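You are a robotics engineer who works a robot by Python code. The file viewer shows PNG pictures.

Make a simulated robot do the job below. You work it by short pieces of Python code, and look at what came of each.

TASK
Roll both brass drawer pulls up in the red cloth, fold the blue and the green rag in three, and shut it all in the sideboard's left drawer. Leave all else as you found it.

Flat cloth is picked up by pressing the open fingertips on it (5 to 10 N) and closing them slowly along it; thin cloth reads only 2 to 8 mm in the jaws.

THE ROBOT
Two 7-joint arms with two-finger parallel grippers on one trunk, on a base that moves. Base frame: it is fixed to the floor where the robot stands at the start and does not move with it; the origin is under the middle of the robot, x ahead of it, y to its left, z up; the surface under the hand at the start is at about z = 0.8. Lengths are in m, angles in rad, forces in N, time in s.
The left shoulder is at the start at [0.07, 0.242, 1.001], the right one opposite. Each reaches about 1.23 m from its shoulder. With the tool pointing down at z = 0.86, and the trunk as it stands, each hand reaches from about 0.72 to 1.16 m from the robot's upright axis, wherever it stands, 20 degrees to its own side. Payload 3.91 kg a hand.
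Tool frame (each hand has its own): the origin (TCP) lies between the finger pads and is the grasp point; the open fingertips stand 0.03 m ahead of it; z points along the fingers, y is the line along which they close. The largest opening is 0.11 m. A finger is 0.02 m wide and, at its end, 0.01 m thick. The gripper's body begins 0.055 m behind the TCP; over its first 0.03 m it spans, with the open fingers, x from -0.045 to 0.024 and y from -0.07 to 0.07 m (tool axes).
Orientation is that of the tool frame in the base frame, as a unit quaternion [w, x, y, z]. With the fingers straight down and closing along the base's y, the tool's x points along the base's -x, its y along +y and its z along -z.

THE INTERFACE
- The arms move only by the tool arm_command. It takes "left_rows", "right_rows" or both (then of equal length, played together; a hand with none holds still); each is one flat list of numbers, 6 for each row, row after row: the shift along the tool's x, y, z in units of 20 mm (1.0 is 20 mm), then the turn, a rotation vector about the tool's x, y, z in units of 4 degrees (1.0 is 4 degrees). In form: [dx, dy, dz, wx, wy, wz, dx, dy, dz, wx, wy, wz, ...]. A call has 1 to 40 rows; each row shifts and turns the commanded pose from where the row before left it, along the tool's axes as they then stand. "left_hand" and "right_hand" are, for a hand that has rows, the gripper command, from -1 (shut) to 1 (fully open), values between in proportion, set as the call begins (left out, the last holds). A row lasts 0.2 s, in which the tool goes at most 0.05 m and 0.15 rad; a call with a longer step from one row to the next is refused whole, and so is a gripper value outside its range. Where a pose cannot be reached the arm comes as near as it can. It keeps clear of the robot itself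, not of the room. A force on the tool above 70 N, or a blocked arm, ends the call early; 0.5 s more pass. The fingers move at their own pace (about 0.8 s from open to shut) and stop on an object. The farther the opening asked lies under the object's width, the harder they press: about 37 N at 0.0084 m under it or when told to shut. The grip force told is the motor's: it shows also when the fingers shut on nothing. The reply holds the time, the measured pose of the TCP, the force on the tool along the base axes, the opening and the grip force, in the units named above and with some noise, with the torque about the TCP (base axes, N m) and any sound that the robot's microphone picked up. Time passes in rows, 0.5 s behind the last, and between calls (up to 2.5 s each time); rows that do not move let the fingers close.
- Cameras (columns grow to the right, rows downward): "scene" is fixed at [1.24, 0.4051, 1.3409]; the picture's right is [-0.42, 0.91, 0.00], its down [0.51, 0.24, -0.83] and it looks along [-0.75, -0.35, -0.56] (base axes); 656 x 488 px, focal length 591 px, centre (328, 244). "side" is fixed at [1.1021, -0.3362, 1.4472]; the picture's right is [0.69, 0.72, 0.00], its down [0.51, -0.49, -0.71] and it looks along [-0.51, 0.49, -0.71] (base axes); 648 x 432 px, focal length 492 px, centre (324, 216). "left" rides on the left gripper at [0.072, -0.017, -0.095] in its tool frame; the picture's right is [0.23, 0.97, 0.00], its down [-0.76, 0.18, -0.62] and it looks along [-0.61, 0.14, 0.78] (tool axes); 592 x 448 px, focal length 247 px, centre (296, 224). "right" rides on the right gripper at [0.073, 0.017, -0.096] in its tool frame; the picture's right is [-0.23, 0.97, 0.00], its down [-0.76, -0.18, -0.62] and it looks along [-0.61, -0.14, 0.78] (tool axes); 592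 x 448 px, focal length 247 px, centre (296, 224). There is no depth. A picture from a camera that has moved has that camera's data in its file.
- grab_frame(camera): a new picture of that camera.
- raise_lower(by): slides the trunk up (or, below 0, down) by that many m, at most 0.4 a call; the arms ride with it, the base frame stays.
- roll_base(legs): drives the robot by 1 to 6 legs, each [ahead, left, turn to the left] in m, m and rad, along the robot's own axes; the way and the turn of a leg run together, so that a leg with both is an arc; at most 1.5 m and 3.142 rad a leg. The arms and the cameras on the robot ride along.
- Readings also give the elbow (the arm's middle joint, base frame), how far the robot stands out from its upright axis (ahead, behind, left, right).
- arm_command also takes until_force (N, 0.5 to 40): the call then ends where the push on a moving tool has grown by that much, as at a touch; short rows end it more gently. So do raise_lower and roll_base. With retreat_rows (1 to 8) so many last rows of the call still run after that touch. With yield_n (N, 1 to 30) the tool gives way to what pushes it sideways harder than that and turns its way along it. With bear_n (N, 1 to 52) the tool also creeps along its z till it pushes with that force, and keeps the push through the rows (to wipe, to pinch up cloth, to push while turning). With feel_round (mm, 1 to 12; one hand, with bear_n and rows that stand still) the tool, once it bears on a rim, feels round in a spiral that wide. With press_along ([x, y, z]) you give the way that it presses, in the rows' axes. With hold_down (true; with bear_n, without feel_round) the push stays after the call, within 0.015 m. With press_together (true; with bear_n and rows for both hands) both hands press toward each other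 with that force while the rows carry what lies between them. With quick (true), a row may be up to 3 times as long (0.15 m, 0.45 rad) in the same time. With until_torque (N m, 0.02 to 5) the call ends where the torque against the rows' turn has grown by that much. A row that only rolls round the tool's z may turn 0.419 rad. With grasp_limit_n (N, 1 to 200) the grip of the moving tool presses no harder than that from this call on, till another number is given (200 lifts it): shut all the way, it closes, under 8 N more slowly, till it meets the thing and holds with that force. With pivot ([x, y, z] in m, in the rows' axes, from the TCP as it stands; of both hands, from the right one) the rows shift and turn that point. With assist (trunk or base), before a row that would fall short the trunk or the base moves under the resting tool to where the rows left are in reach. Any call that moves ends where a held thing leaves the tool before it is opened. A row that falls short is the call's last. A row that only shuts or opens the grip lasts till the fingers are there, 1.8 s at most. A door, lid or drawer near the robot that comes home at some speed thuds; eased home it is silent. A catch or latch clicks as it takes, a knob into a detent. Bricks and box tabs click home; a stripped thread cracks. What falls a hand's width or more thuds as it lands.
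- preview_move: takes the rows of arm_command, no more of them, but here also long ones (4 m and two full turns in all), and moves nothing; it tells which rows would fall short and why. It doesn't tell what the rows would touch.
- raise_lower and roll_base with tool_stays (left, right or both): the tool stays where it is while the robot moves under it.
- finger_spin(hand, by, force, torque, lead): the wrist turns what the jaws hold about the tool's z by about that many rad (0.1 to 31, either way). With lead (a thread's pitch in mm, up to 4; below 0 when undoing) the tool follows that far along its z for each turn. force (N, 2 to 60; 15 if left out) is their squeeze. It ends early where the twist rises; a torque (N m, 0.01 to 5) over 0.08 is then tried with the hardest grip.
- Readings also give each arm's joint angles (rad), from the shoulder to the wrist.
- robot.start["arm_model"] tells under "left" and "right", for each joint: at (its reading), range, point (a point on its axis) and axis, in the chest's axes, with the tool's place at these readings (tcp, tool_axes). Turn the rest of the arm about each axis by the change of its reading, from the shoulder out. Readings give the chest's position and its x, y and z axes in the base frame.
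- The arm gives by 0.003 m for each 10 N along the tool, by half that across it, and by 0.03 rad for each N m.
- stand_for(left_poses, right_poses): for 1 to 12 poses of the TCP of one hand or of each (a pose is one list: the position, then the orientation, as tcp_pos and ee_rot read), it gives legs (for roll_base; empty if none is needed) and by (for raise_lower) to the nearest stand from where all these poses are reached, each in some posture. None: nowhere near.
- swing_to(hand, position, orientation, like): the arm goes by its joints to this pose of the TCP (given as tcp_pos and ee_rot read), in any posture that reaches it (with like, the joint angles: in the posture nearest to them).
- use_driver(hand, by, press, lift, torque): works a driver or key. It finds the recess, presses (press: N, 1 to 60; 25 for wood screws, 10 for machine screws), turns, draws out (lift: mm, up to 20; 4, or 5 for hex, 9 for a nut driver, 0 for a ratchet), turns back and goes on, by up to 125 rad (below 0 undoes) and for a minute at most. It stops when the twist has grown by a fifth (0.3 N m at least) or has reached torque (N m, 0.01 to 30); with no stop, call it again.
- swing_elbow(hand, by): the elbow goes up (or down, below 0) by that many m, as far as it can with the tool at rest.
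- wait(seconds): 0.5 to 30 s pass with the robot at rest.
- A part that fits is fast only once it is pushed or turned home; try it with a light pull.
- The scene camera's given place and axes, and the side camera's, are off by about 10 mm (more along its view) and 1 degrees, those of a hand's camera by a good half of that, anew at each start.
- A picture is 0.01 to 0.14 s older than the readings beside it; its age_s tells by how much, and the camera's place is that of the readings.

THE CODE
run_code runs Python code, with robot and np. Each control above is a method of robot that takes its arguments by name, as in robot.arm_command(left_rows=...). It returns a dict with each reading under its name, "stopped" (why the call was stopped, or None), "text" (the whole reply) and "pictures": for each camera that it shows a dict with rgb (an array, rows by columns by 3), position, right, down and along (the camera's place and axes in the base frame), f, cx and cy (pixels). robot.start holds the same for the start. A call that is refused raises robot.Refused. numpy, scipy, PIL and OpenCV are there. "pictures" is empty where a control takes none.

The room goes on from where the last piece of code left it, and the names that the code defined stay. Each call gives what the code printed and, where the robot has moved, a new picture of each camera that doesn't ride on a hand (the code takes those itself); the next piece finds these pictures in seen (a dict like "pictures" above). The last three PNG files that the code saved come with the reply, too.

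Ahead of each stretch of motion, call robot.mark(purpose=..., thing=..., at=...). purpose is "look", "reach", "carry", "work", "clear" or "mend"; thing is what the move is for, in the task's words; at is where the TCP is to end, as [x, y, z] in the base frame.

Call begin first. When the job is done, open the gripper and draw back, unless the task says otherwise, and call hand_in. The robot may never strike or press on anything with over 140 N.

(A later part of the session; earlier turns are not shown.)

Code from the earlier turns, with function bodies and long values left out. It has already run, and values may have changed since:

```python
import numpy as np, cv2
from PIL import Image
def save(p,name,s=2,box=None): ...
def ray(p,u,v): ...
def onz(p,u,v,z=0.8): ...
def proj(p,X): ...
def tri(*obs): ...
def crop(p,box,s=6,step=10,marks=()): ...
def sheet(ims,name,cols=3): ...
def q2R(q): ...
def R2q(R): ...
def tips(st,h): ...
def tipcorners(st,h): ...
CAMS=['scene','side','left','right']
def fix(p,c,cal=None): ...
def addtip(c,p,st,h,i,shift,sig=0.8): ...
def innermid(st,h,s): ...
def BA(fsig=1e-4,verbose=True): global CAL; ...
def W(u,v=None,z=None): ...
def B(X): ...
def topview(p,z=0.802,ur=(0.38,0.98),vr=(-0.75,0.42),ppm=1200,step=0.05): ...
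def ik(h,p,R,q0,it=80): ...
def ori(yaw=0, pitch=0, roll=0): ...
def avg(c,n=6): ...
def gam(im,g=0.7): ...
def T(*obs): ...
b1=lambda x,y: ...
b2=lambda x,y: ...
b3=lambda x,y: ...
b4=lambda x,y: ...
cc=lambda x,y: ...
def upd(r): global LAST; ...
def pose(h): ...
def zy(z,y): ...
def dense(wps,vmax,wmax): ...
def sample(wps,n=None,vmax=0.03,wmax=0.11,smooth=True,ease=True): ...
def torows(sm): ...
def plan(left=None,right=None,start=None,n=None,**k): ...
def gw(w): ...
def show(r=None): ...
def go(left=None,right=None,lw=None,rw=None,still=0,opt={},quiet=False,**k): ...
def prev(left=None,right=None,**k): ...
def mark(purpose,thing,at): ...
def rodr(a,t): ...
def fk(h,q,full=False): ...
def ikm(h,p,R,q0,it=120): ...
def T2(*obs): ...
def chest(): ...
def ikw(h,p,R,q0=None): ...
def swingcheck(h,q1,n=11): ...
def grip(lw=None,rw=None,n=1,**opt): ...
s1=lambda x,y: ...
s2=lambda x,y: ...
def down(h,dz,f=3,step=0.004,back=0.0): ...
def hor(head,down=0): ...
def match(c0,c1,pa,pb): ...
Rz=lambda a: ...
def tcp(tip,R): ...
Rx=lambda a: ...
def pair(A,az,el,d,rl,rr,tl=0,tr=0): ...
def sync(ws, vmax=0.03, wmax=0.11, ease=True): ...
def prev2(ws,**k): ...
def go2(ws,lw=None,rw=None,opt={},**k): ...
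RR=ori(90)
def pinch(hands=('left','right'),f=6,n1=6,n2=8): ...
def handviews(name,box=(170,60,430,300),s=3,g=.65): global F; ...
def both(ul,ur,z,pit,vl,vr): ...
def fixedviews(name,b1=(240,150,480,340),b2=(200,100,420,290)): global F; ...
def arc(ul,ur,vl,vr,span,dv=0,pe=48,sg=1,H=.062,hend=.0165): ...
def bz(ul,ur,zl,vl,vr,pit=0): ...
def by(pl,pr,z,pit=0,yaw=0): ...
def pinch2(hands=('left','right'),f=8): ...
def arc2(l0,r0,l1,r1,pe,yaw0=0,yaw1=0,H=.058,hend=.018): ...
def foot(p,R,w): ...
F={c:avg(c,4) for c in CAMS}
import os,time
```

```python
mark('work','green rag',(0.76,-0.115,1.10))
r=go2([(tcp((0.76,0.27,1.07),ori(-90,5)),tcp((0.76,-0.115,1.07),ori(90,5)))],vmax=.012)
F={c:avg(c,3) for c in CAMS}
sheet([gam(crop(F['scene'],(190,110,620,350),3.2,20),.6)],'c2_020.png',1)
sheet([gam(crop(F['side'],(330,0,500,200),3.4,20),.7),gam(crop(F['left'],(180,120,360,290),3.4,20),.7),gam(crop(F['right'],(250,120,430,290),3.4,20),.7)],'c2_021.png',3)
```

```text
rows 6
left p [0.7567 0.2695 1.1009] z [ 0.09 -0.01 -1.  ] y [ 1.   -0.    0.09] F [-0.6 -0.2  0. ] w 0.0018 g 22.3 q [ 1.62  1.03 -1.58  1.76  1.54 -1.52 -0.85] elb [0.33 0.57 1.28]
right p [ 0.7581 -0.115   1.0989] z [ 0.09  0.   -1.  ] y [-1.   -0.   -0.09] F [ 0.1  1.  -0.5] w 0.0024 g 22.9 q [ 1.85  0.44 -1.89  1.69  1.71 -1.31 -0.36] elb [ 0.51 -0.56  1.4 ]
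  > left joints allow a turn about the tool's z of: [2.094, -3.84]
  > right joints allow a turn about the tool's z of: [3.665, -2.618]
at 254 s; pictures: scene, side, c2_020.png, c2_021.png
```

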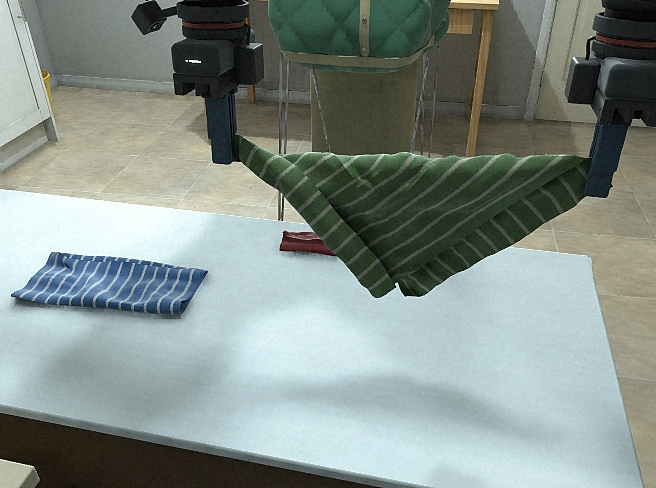

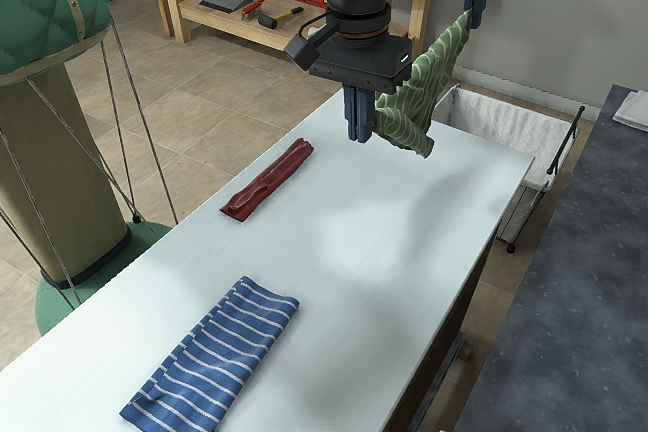

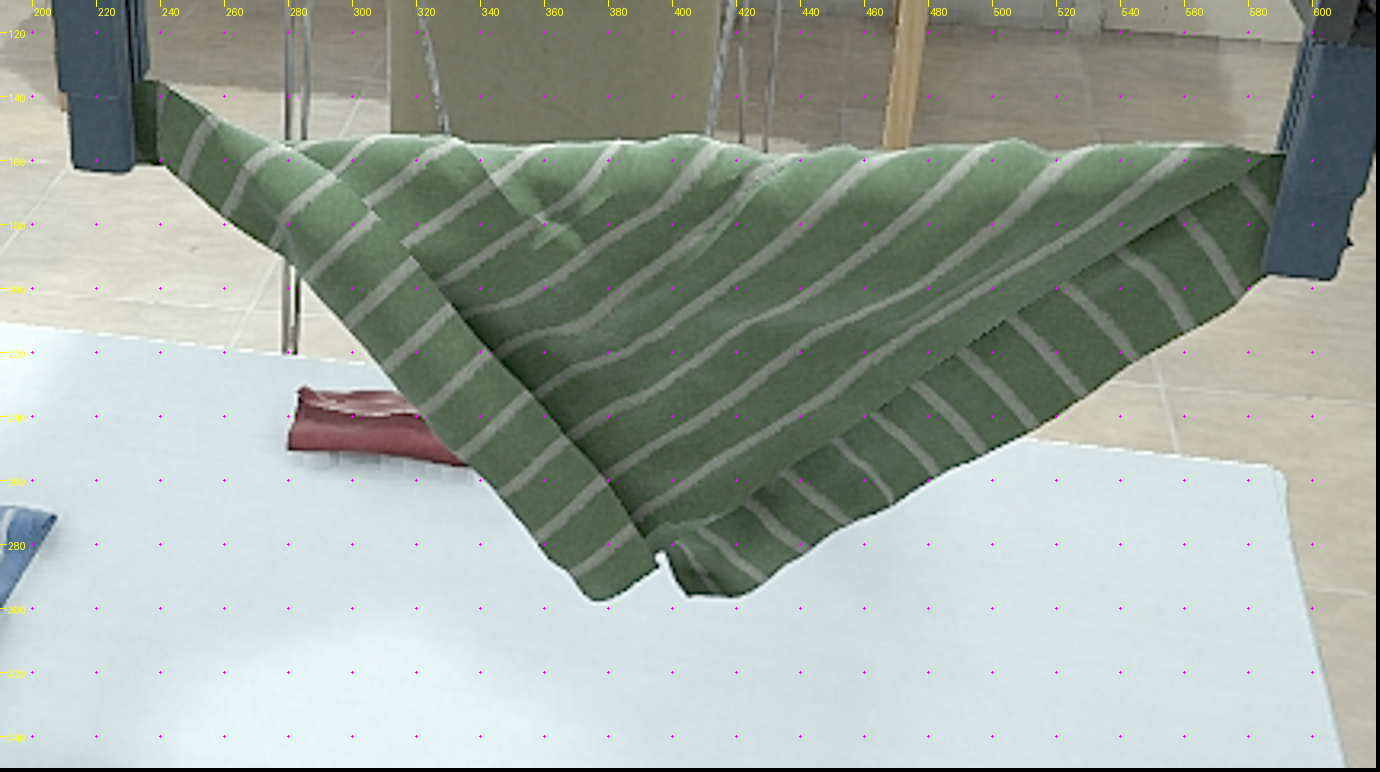

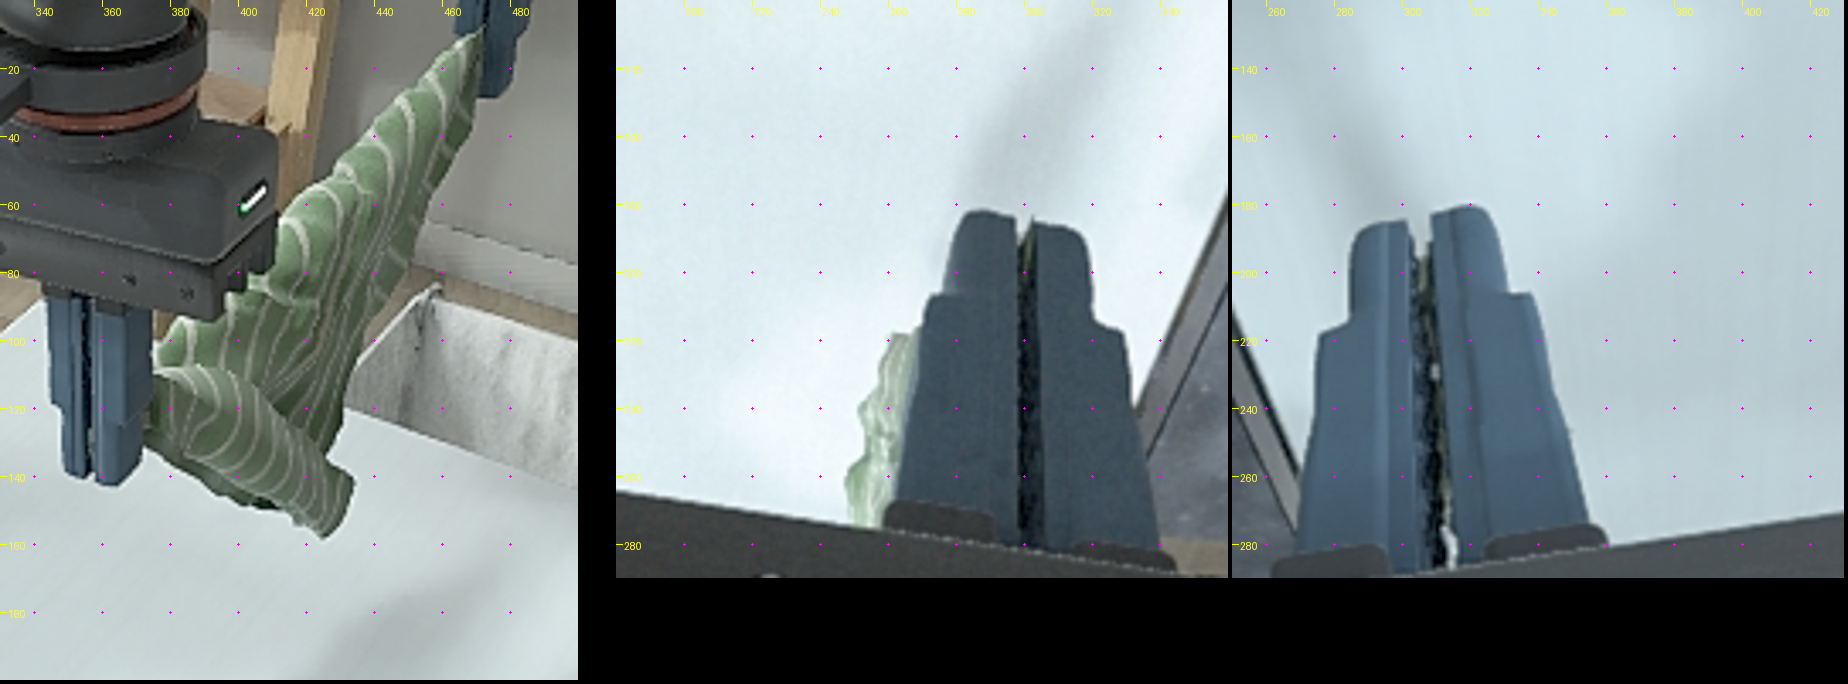

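```python
print(T(('scene',376,297.5),('side',425,158)));print(T(('scene',395.5,287),('side',433.5,141.5)));print(T(('scene',412,296),('side',408,149)))
ws=[both(0.845,0.845,0.995,0,0.27,-0.115),both(0.835,0.835,0.945,0,0.27,-0.115),both(0.75,0.75,0.865,0,0.27,-0.115),both(0.67,0.67,0.822,0,0.27,-0.115),both(0.645,0.645,0.812,0,0.27,-0.115)]
prev2(ws,vmax=.022)
```

```text
(array([0.7914, 0.0634, 0.9306]), [0.0001, 0.0001])
(array([0.7933, 0.085 , 0.9513]), [0.0007, 0.0007])
(array([0.7454, 0.1014, 0.9041]), [0.001, 0.001])
21 rows; tip distance [0.384 0.385] every row is in reach
at 254 s; pictures: scene, side
```

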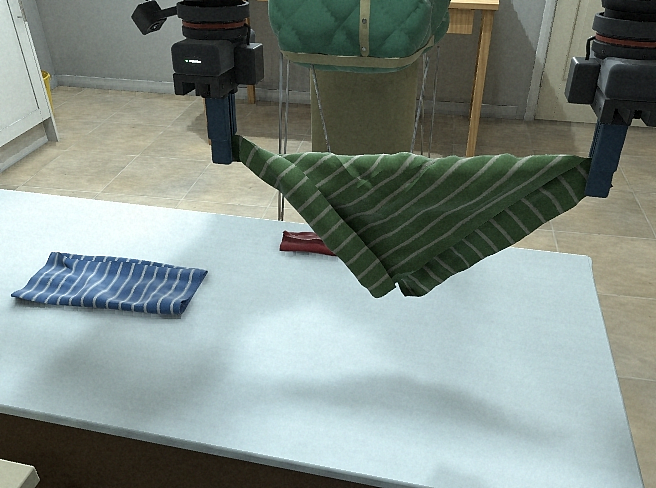

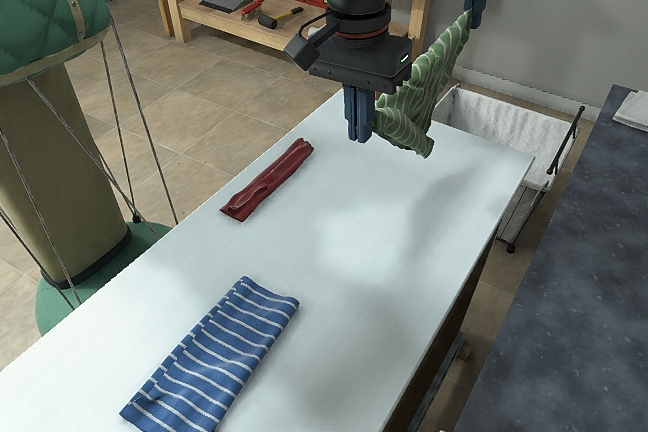

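```python
mark('carry','green rag',(0.87,-0.115,0.845))
ws=[both(0.70,0.70,1.035,0,0.27,-0.115),both(0.668,0.668,0.985,0,0.27,-0.115),both(0.70,0.70,0.945,0,0.27,-0.115),both(0.78,0.78,0.875,0,0.27,-0.115),both(0.85,0.85,0.83,0,0.27,-0.115),both(0.878,0.878,0.815,0,0.27,-0.115)]
prev2(ws,vmax=.02)
r=go2(ws,vmax=.02)
F={c:avg(c,3) for c in CAMS}
sheet([topview(F['scene'],0.805,(0.55,0.95),(-0.2,0.36),1600),topview(F['side'],0.805,(0.55,0.95),(-0.2,0.36),1600)],'c2_022.png',2)
```

```text
23 rows; tip distance [0.384 0.385] every row is in reach
rows 23
left p [0.8787 0.272  0.8431] z [-0.  0. -1.] y [ 1.    0.01 -0.  ] F [-0.6  0.1 -0.2] w 0.0018 g 22.1 q [ 1.36  0.75 -1.67  1.24  1.49 -1.29 -1.06] elb [0.43 0.47 1.18]
right p [ 0.8779 -0.115   0.8452] z [ 0. -0. -1.] y [-1.  0. -0.] F [-0.   0.4 -0.1] w 0.0024 g 22.5 q [ 1.51  0.26 -1.95  1.18  1.66 -1.18 -0.64] elb [ 0.55 -0.46  1.23]
  > left joints allow a turn about the tool's z of: [1.92, -4.014]
  > right joints allow a turn about the tool's z of: [3.665, -2.269]
at 260 s; pictures: scene, side, c2_022.png
```

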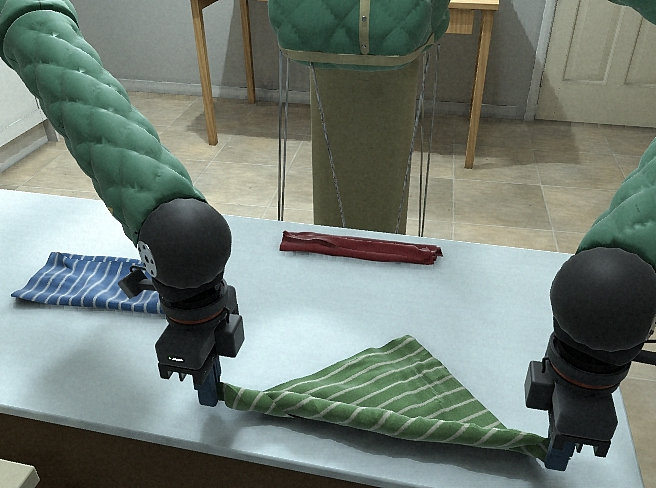

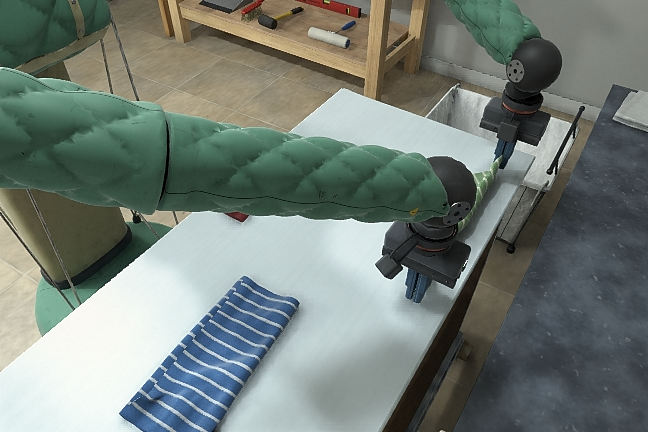

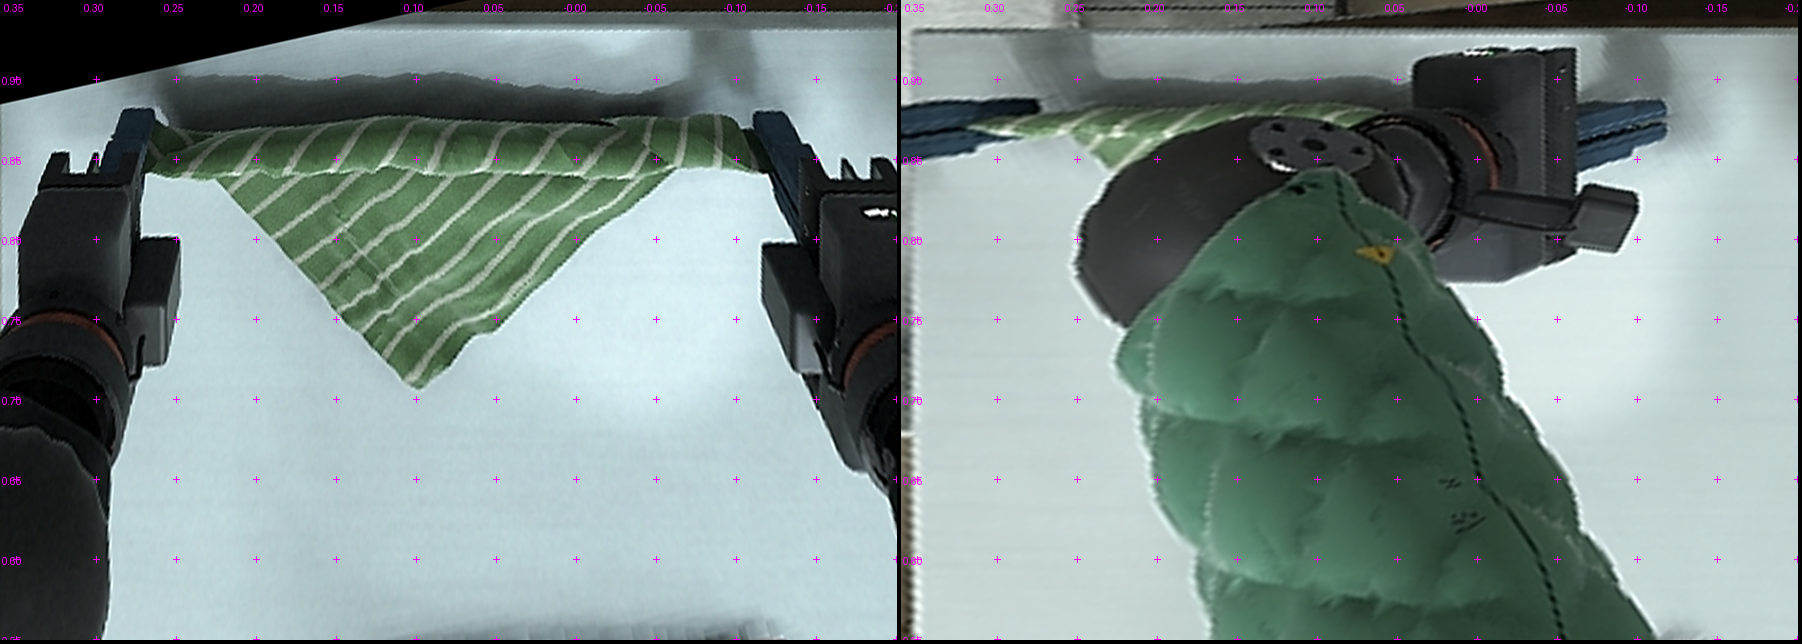

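```python
F={c:avg(c,6) for c in CAMS}
sheet([gam(crop(F['scene'],(330,325,490,415),9,10),.8)],'c2_023.png',1)
sheet([gam(crop(F['left'],(120,120,340,290),4,20),.7),gam(crop(F['right'],(270,120,490,290),4,20),.7)],'c2_024.png',2)
```

```text
at 260 s; pictures: c2_023.png, c2_024.png
```

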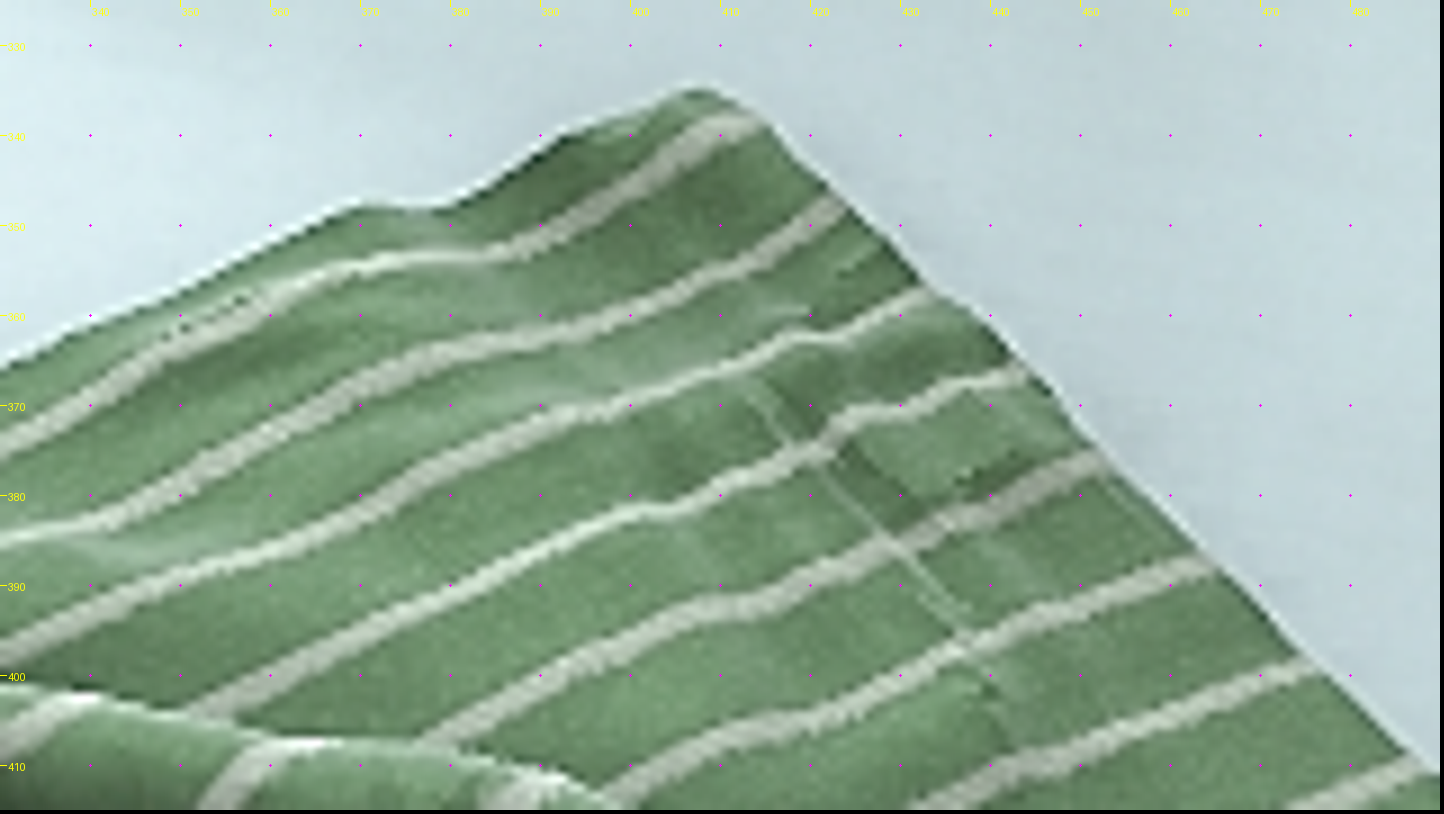

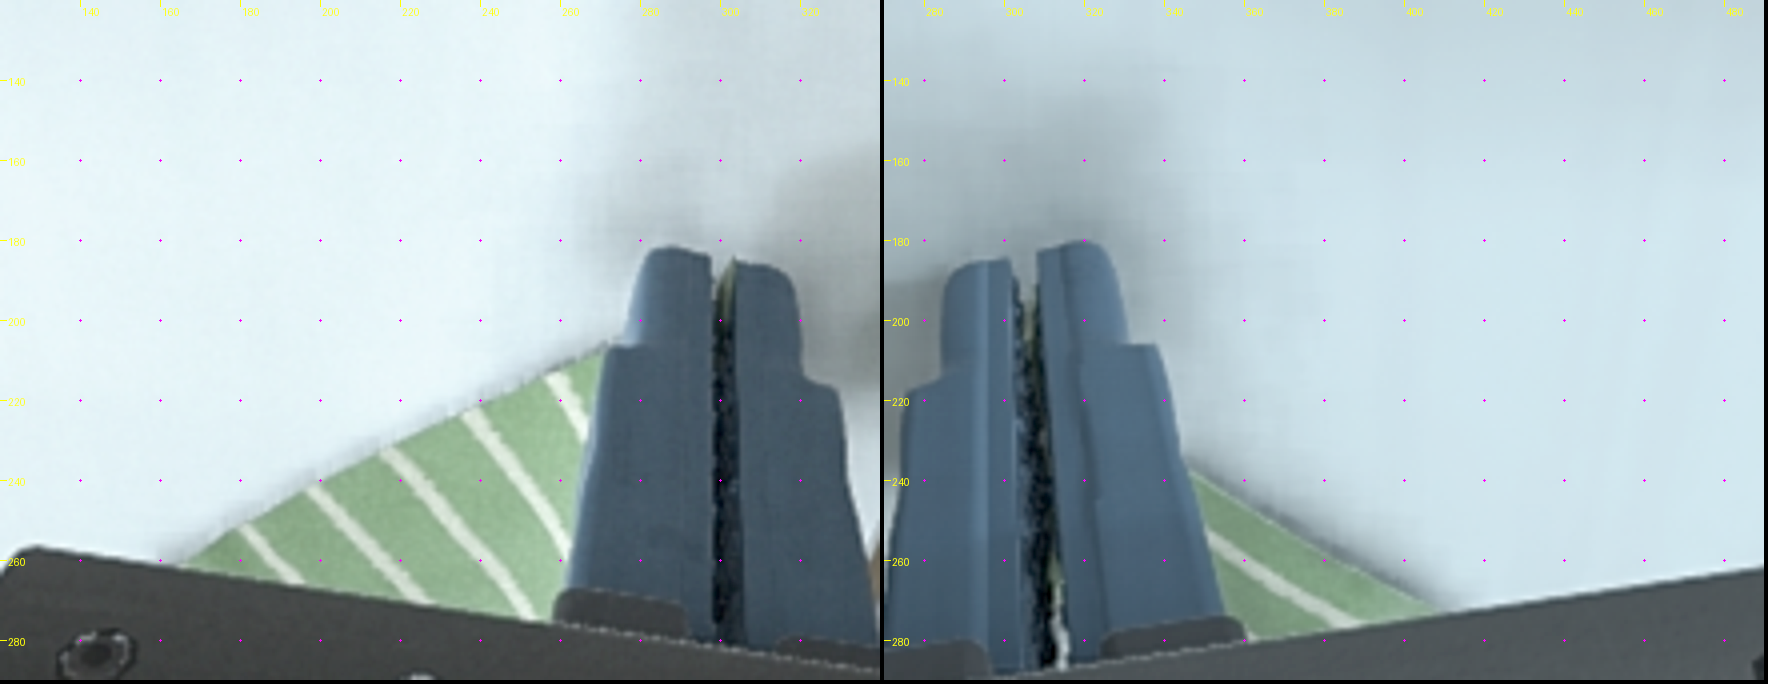

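```python
mark('reach','green rag',(0.73,0.09,0.84))
r=go(right=[tcp((0.878,-0.119,0.818),RR)],rw=0.04,still=2,opt=dict(grasp_limit_n=200),quiet=True)
w=[tcp((0.872,-0.13,0.86),Rz(-4)@RR),tcp((0.80,-0.04,0.885),Rz(-28)@RR),tcp((0.725,0.075,0.855),Rz(-46)@RR)]
r=go(right=w,vmax=.035)
F={c:avg(c,4) for c in CAMS}
sheet([gam(crop(F['right'],(180,110,440,290),5.5,10),.7)],'c2_025.png',1)
sheet([topview(F['scene'],0.805,(0.6,0.95),(-0.2,0.36),1600),topview(F['right'],0.805,(0.6,0.95),(-0.2,0.36),1600)],'c2_026.png',2)
```

```text
rows 11
left p [0.8785 0.2717 0.8433] z [-0.  0. -1.] y [ 1.    0.01 -0.  ] F [-0.4  0.1 -0.4] w 0.0018 g 22.3 q [ 1.36  0.75 -1.67  1.24  1.49 -1.29 -1.06] elb [0.43 0.47 1.18]
right p [0.7245 0.0749 0.8849] z [-0. -0. -1.] y [-0.69  0.72  0.  ] F [ 0.2  0.1 -0.2] w 0.0406 g 0.0 q [ 1.59  0.08 -1.96  1.42  1.64 -1.18  0.57] elb [ 0.57 -0.37  1.27]
  > right joints allow a turn about the tool's z of: [2.443, -3.491]
at 263 s; pictures: scene, side, c2_025.png, c2_026.png
```

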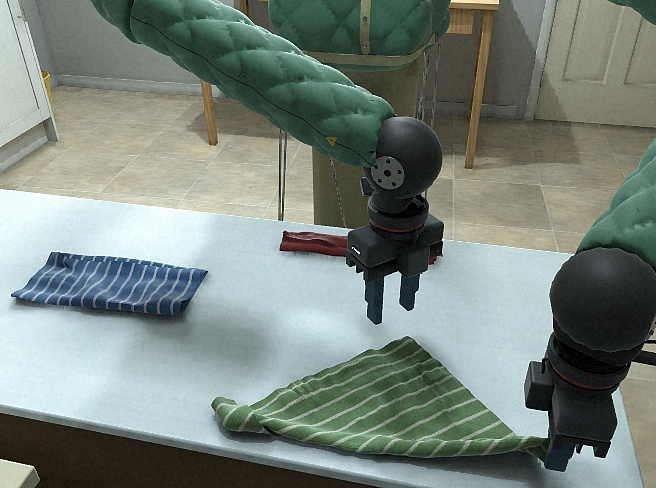

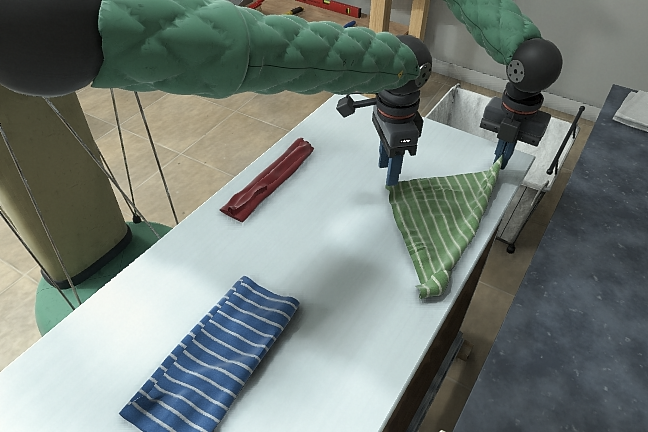

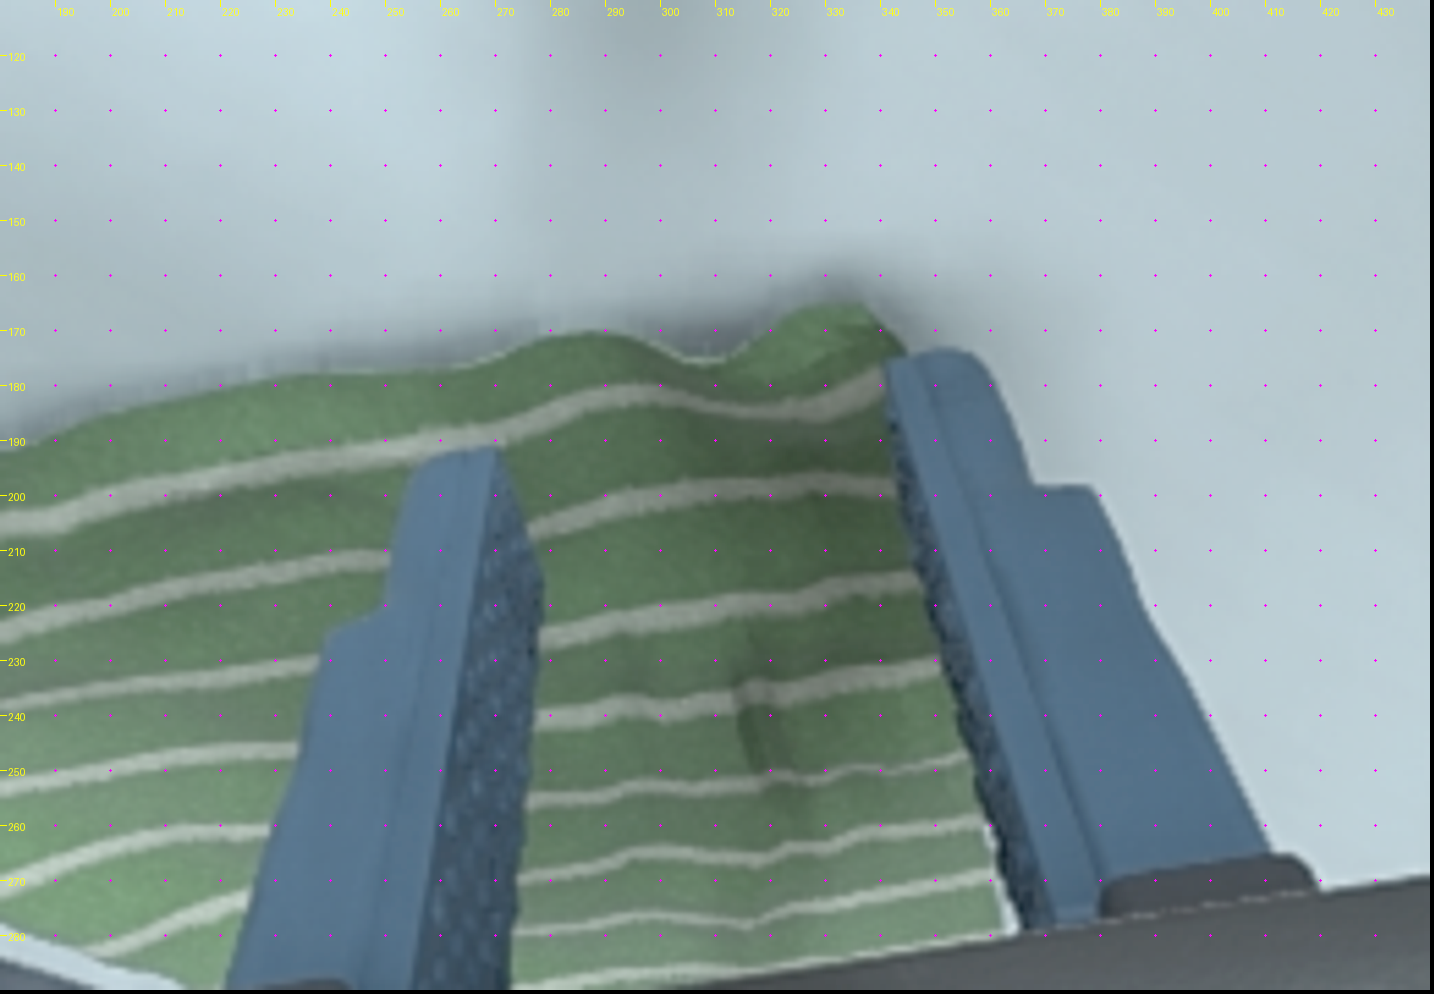

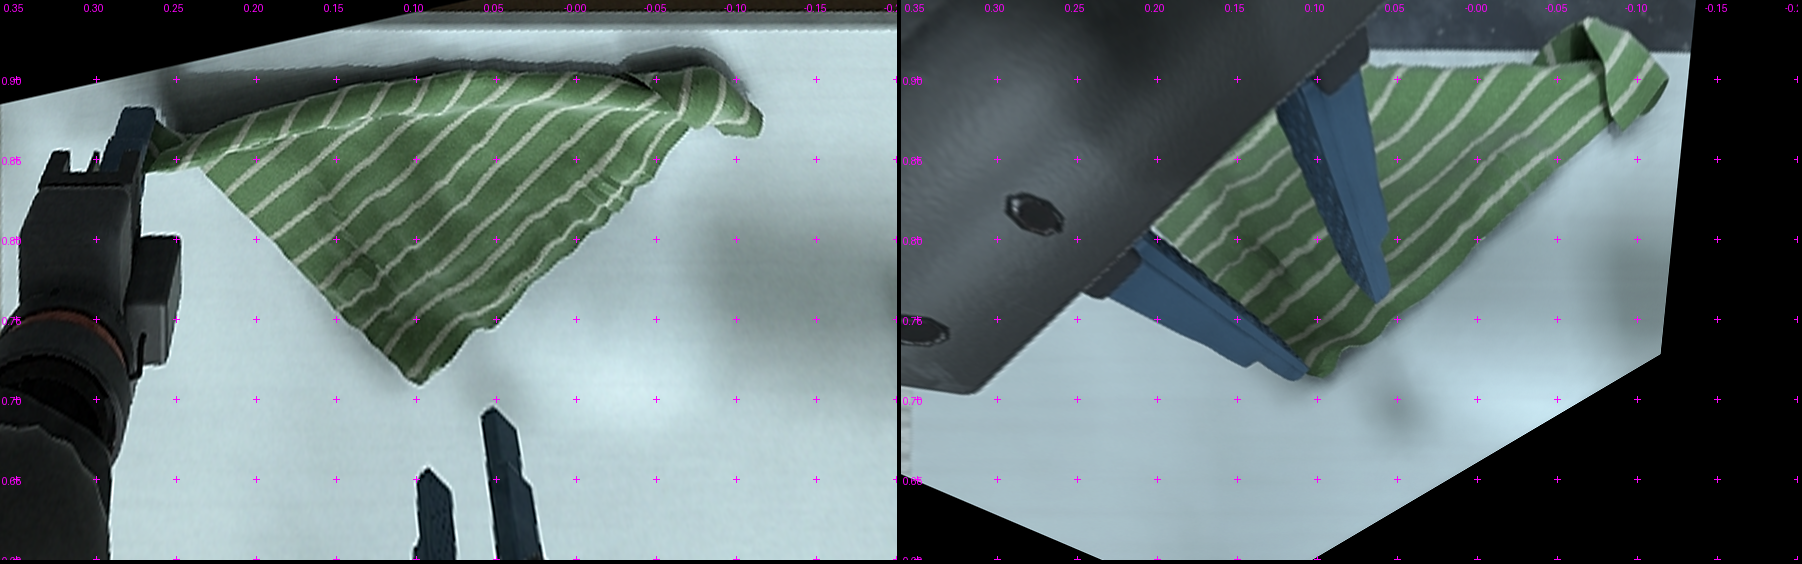

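```python
F={c:avg(c,10) for c in CAMS}
def stretch(im,lo=2,hi=98):
    a=np.asarray(im).astype(float);l,h=np.percentile(a,[lo,hi]);return Image.fromarray(np.clip((a-l)/(h-l)*255,0,255).astype(np.uint8))
sheet([stretch(crop(F['right'],(260,150,360,215),9.5,10)),stretch(crop(F['side'],(378,168,428,228),10,10)),stretch(crop(F['scene'],(360,328,440,382),11.5,10)),stretch(crop(F['right'],(280,200,380,280),7.7,10))],'c2_027.png',2)
print('tip',T(('right',335,165),('scene',407,336.5)))
print('s1 end',T(('right',345,177),('scene',414,340)))
print('hump',T(('right',308,176.5),('scene',392,342)))
print('dip',T(('right',288,170),('scene',378,349)))
```

```text
tip (array([0.7136, 0.0962, 0.8071]), [0.0013, 0.0013])
s1 end (array([0.718 , 0.1073, 0.8074]), [0.0001, 0.0001])
hump (array([0.7311, 0.0803, 0.8107]), [0.0009, 0.0009])
dip (array([0.7383, 0.0647, 0.8017]), [0.0025, 0.0025])
at 263 s; pictures: c2_027.png
```

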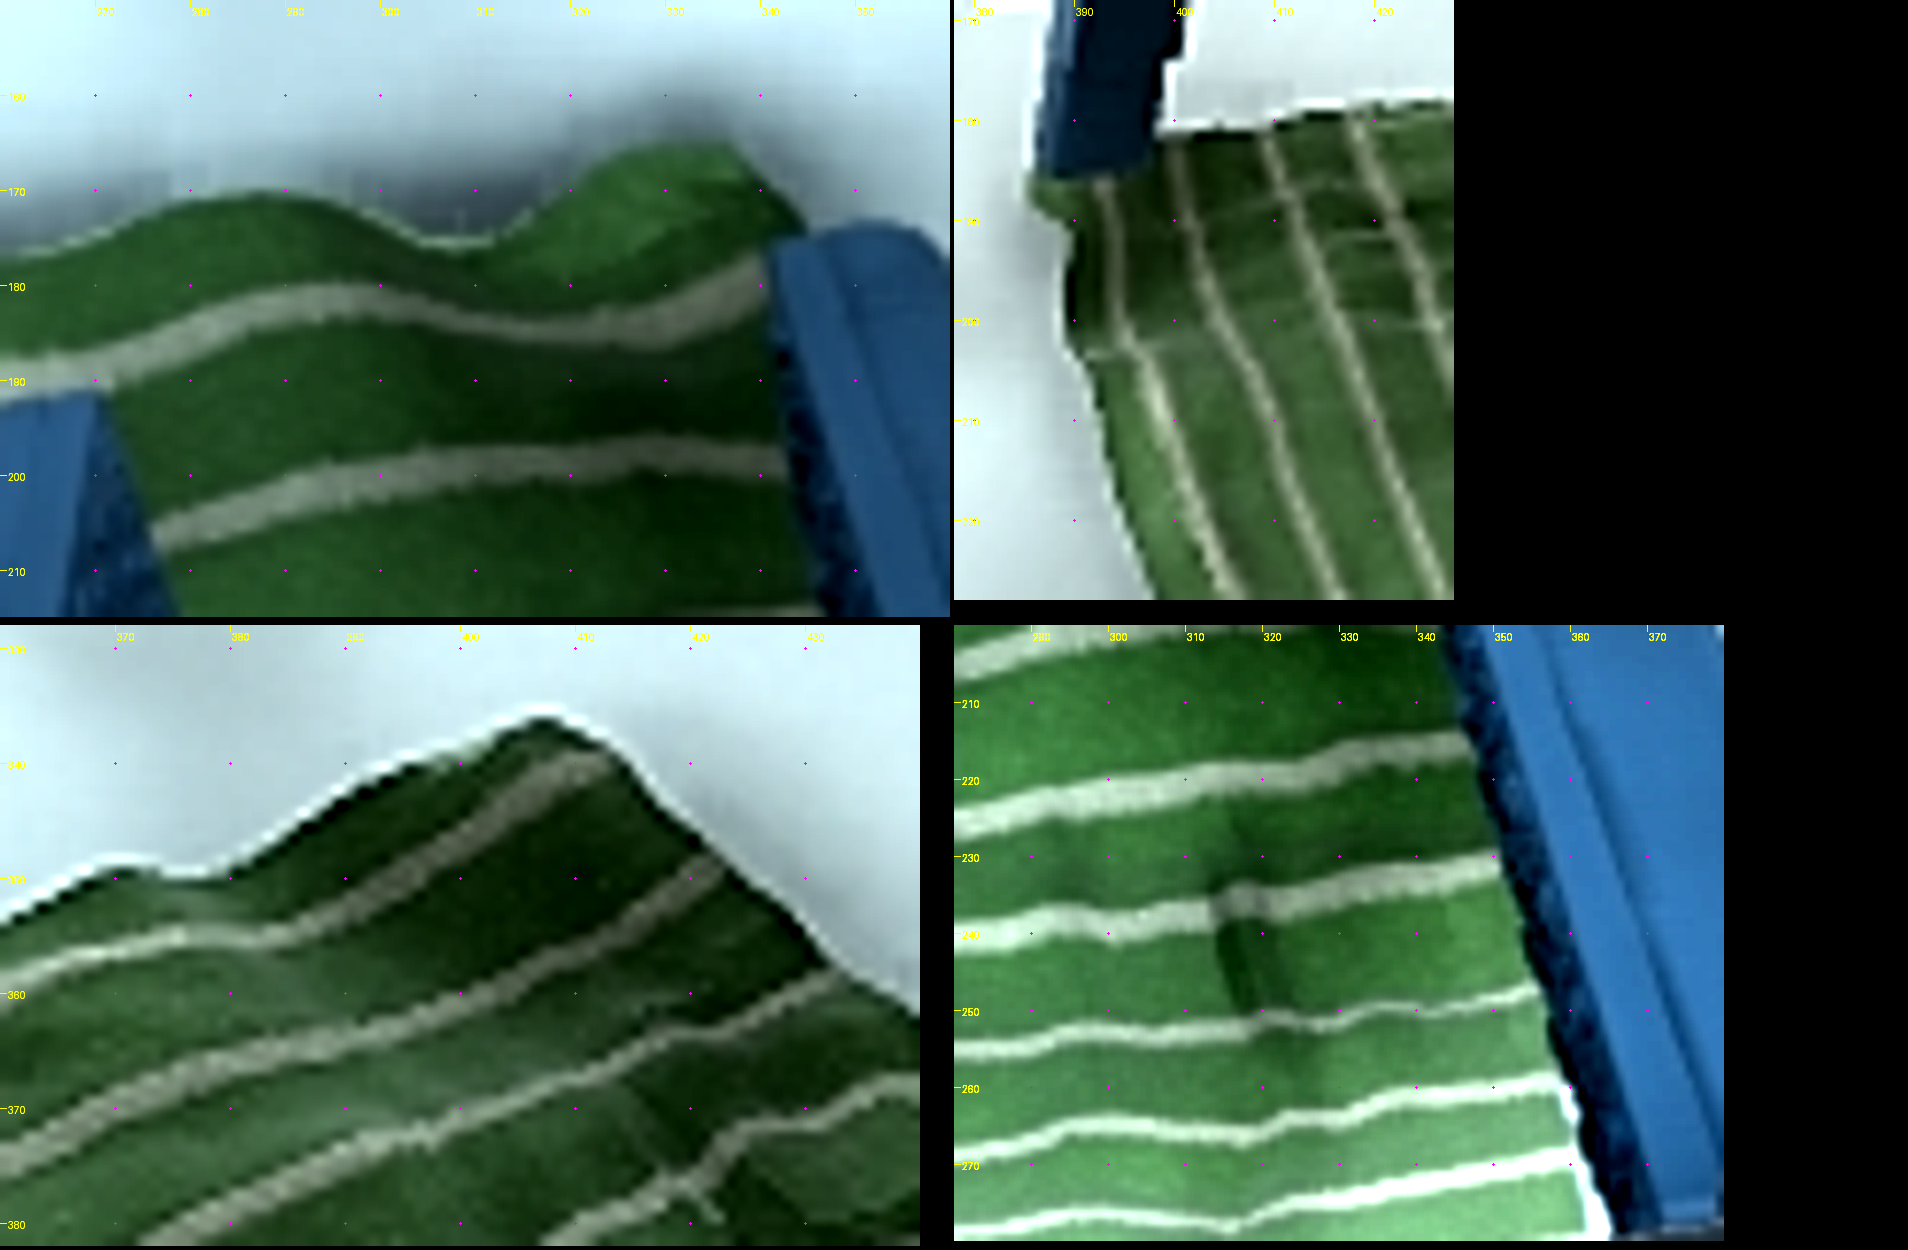

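```python
mark('reach','green rag',(0.729,0.0955,0.832))
Rg=Rz(-47)@RR
r=go(right=[tcp((0.729,0.094,0.825),Rg),tcp((0.729,0.0955,0.8045),Rg)],vmax=.014,quiet=True)
A=gam(crop(avg('right',2),(220,120,400,280),4.5,20),.7)
pinch2(('right',))
sheet([A,gam(crop(avg('right',2),(220,120,400,280),4.5,20),.7)],'c2_028.png',2)
```

```text
left p [0.878  0.2718 0.8436] z [-0.  0. -1.] y [ 1.    0.01 -0.  ] F [-0.5  0.5 -0.3] w 0.0018 g 22.5 q [ 1.36  0.75 -1.67  1.24  1.49 -1.29 -1.06] elb [0.43 0.47 1.18]
right p [0.7305 0.0967 0.8316] z [ 0. -0. -1.] y [-0.69  0.73 -0.  ] F [-0.9 -0.2  7.5] w 0.0021 g 15.5 q [ 1.52  0.02 -1.99  1.32  1.61 -1.15  0.56] elb [ 0.56 -0.34  1.23]
  > right joints allow a turn about the tool's z of: [2.443, -3.491]
at 270 s; pictures: scene, side, c2_028.png
```

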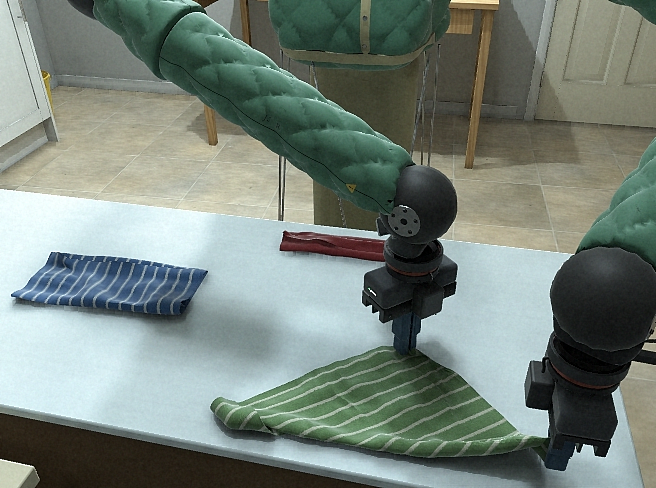

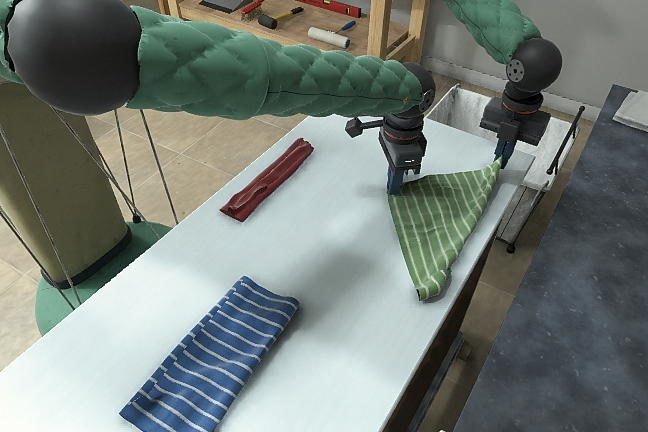

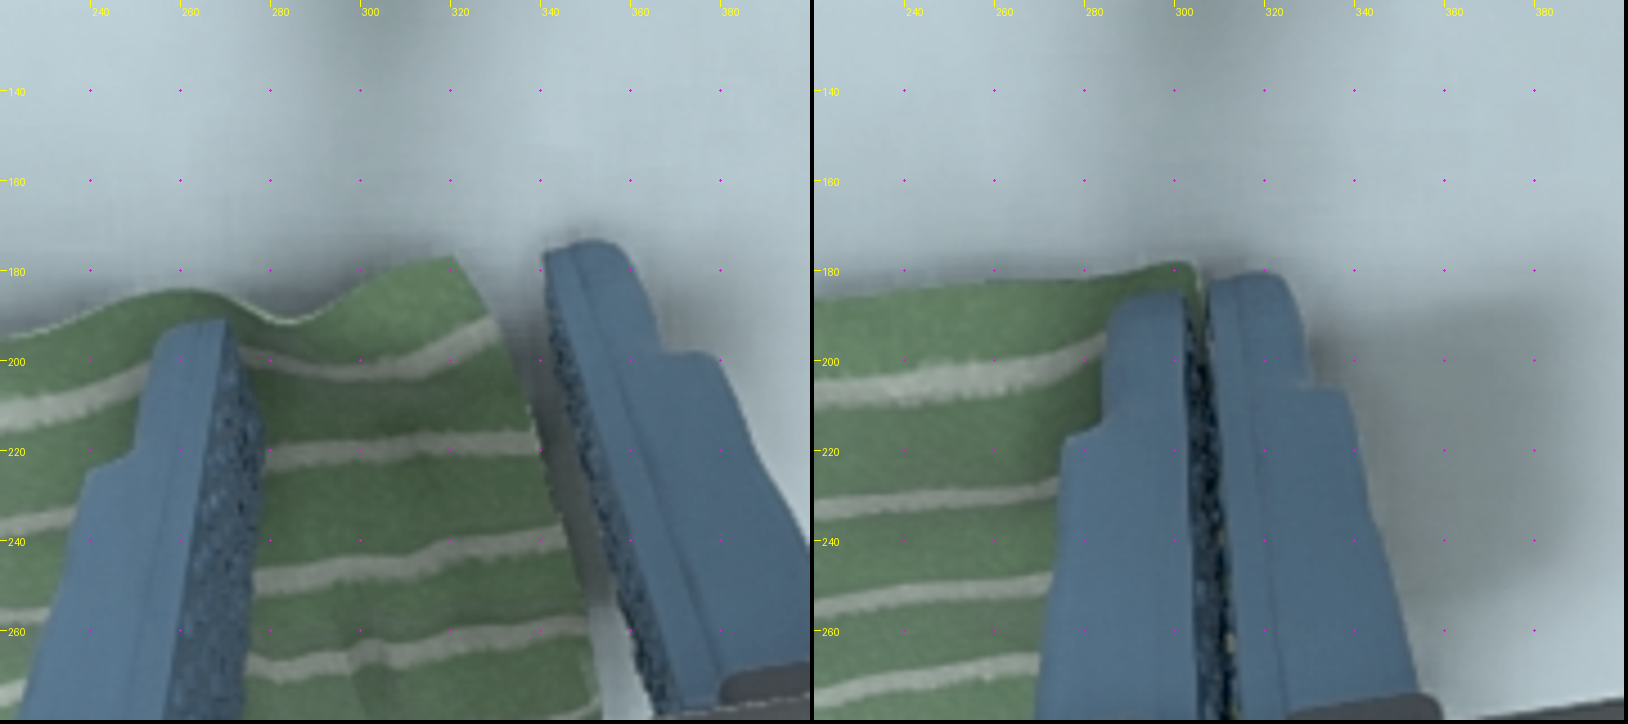

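```python
mark('work','green rag',(0.836,0.06,1.2))
ws=[(tcp((0.876,0.272,0.85),Rz(-8)@ori(-90,0)),tcp((0.733,0.096,0.84),Rz(-42)@ori(90,0))),
    (tcp((0.862,0.278,0.98),Rz(-10)@ori(-90,10)),tcp((0.778,0.068,0.975),Rz(-22)@ori(90,10))),
    (tcp((0.85,0.287,1.175),ori(-90,25)),tcp((0.85,0.060,1.175),ori(90,25)))]
prev2(ws,vmax=.026)
r=go2(ws,vmax=.026,opt=dict(grasp_limit_n=25))
F={c:avg(c,3) for c in CAMS}
sheet([gam(crop(F['scene'],(330,50,656,460),2.2,20),.65),gam(crop(F['side'],(400,0,560,220),4,20),.7)],'c2_029.png',2)
```

```text
17 rows; tip distance [0.225 0.229] every row is in reach
rows 17
left p [0.8371 0.2871 1.2026] z [ 0.42 -0.   -0.91] y [ 0.91 -0.    0.42] F [-0.3  0.3 -0.2] w 0.0018 g 22.3 q [ 1.69  1.01 -1.53  1.69  1.37 -1.36 -0.89] elb [0.33 0.56 1.32]
right p [0.8362 0.0581 1.1979] z [ 0.43  0.   -0.9 ] y [-0.9   0.   -0.43] F [ 0.4  0.9 -0.8] w 0.0021 g 22.3 q [ 1.93  0.13 -1.87  1.43  1.52 -1.25 -0.24] elb [ 0.53 -0.4   1.45]
  > left joints allow a turn about the tool's z of: [2.094, -3.84]
  > right joints allow a turn about the tool's z of: [3.316, -2.618]
at 275 s; pictures: scene, side, c2_029.png
```

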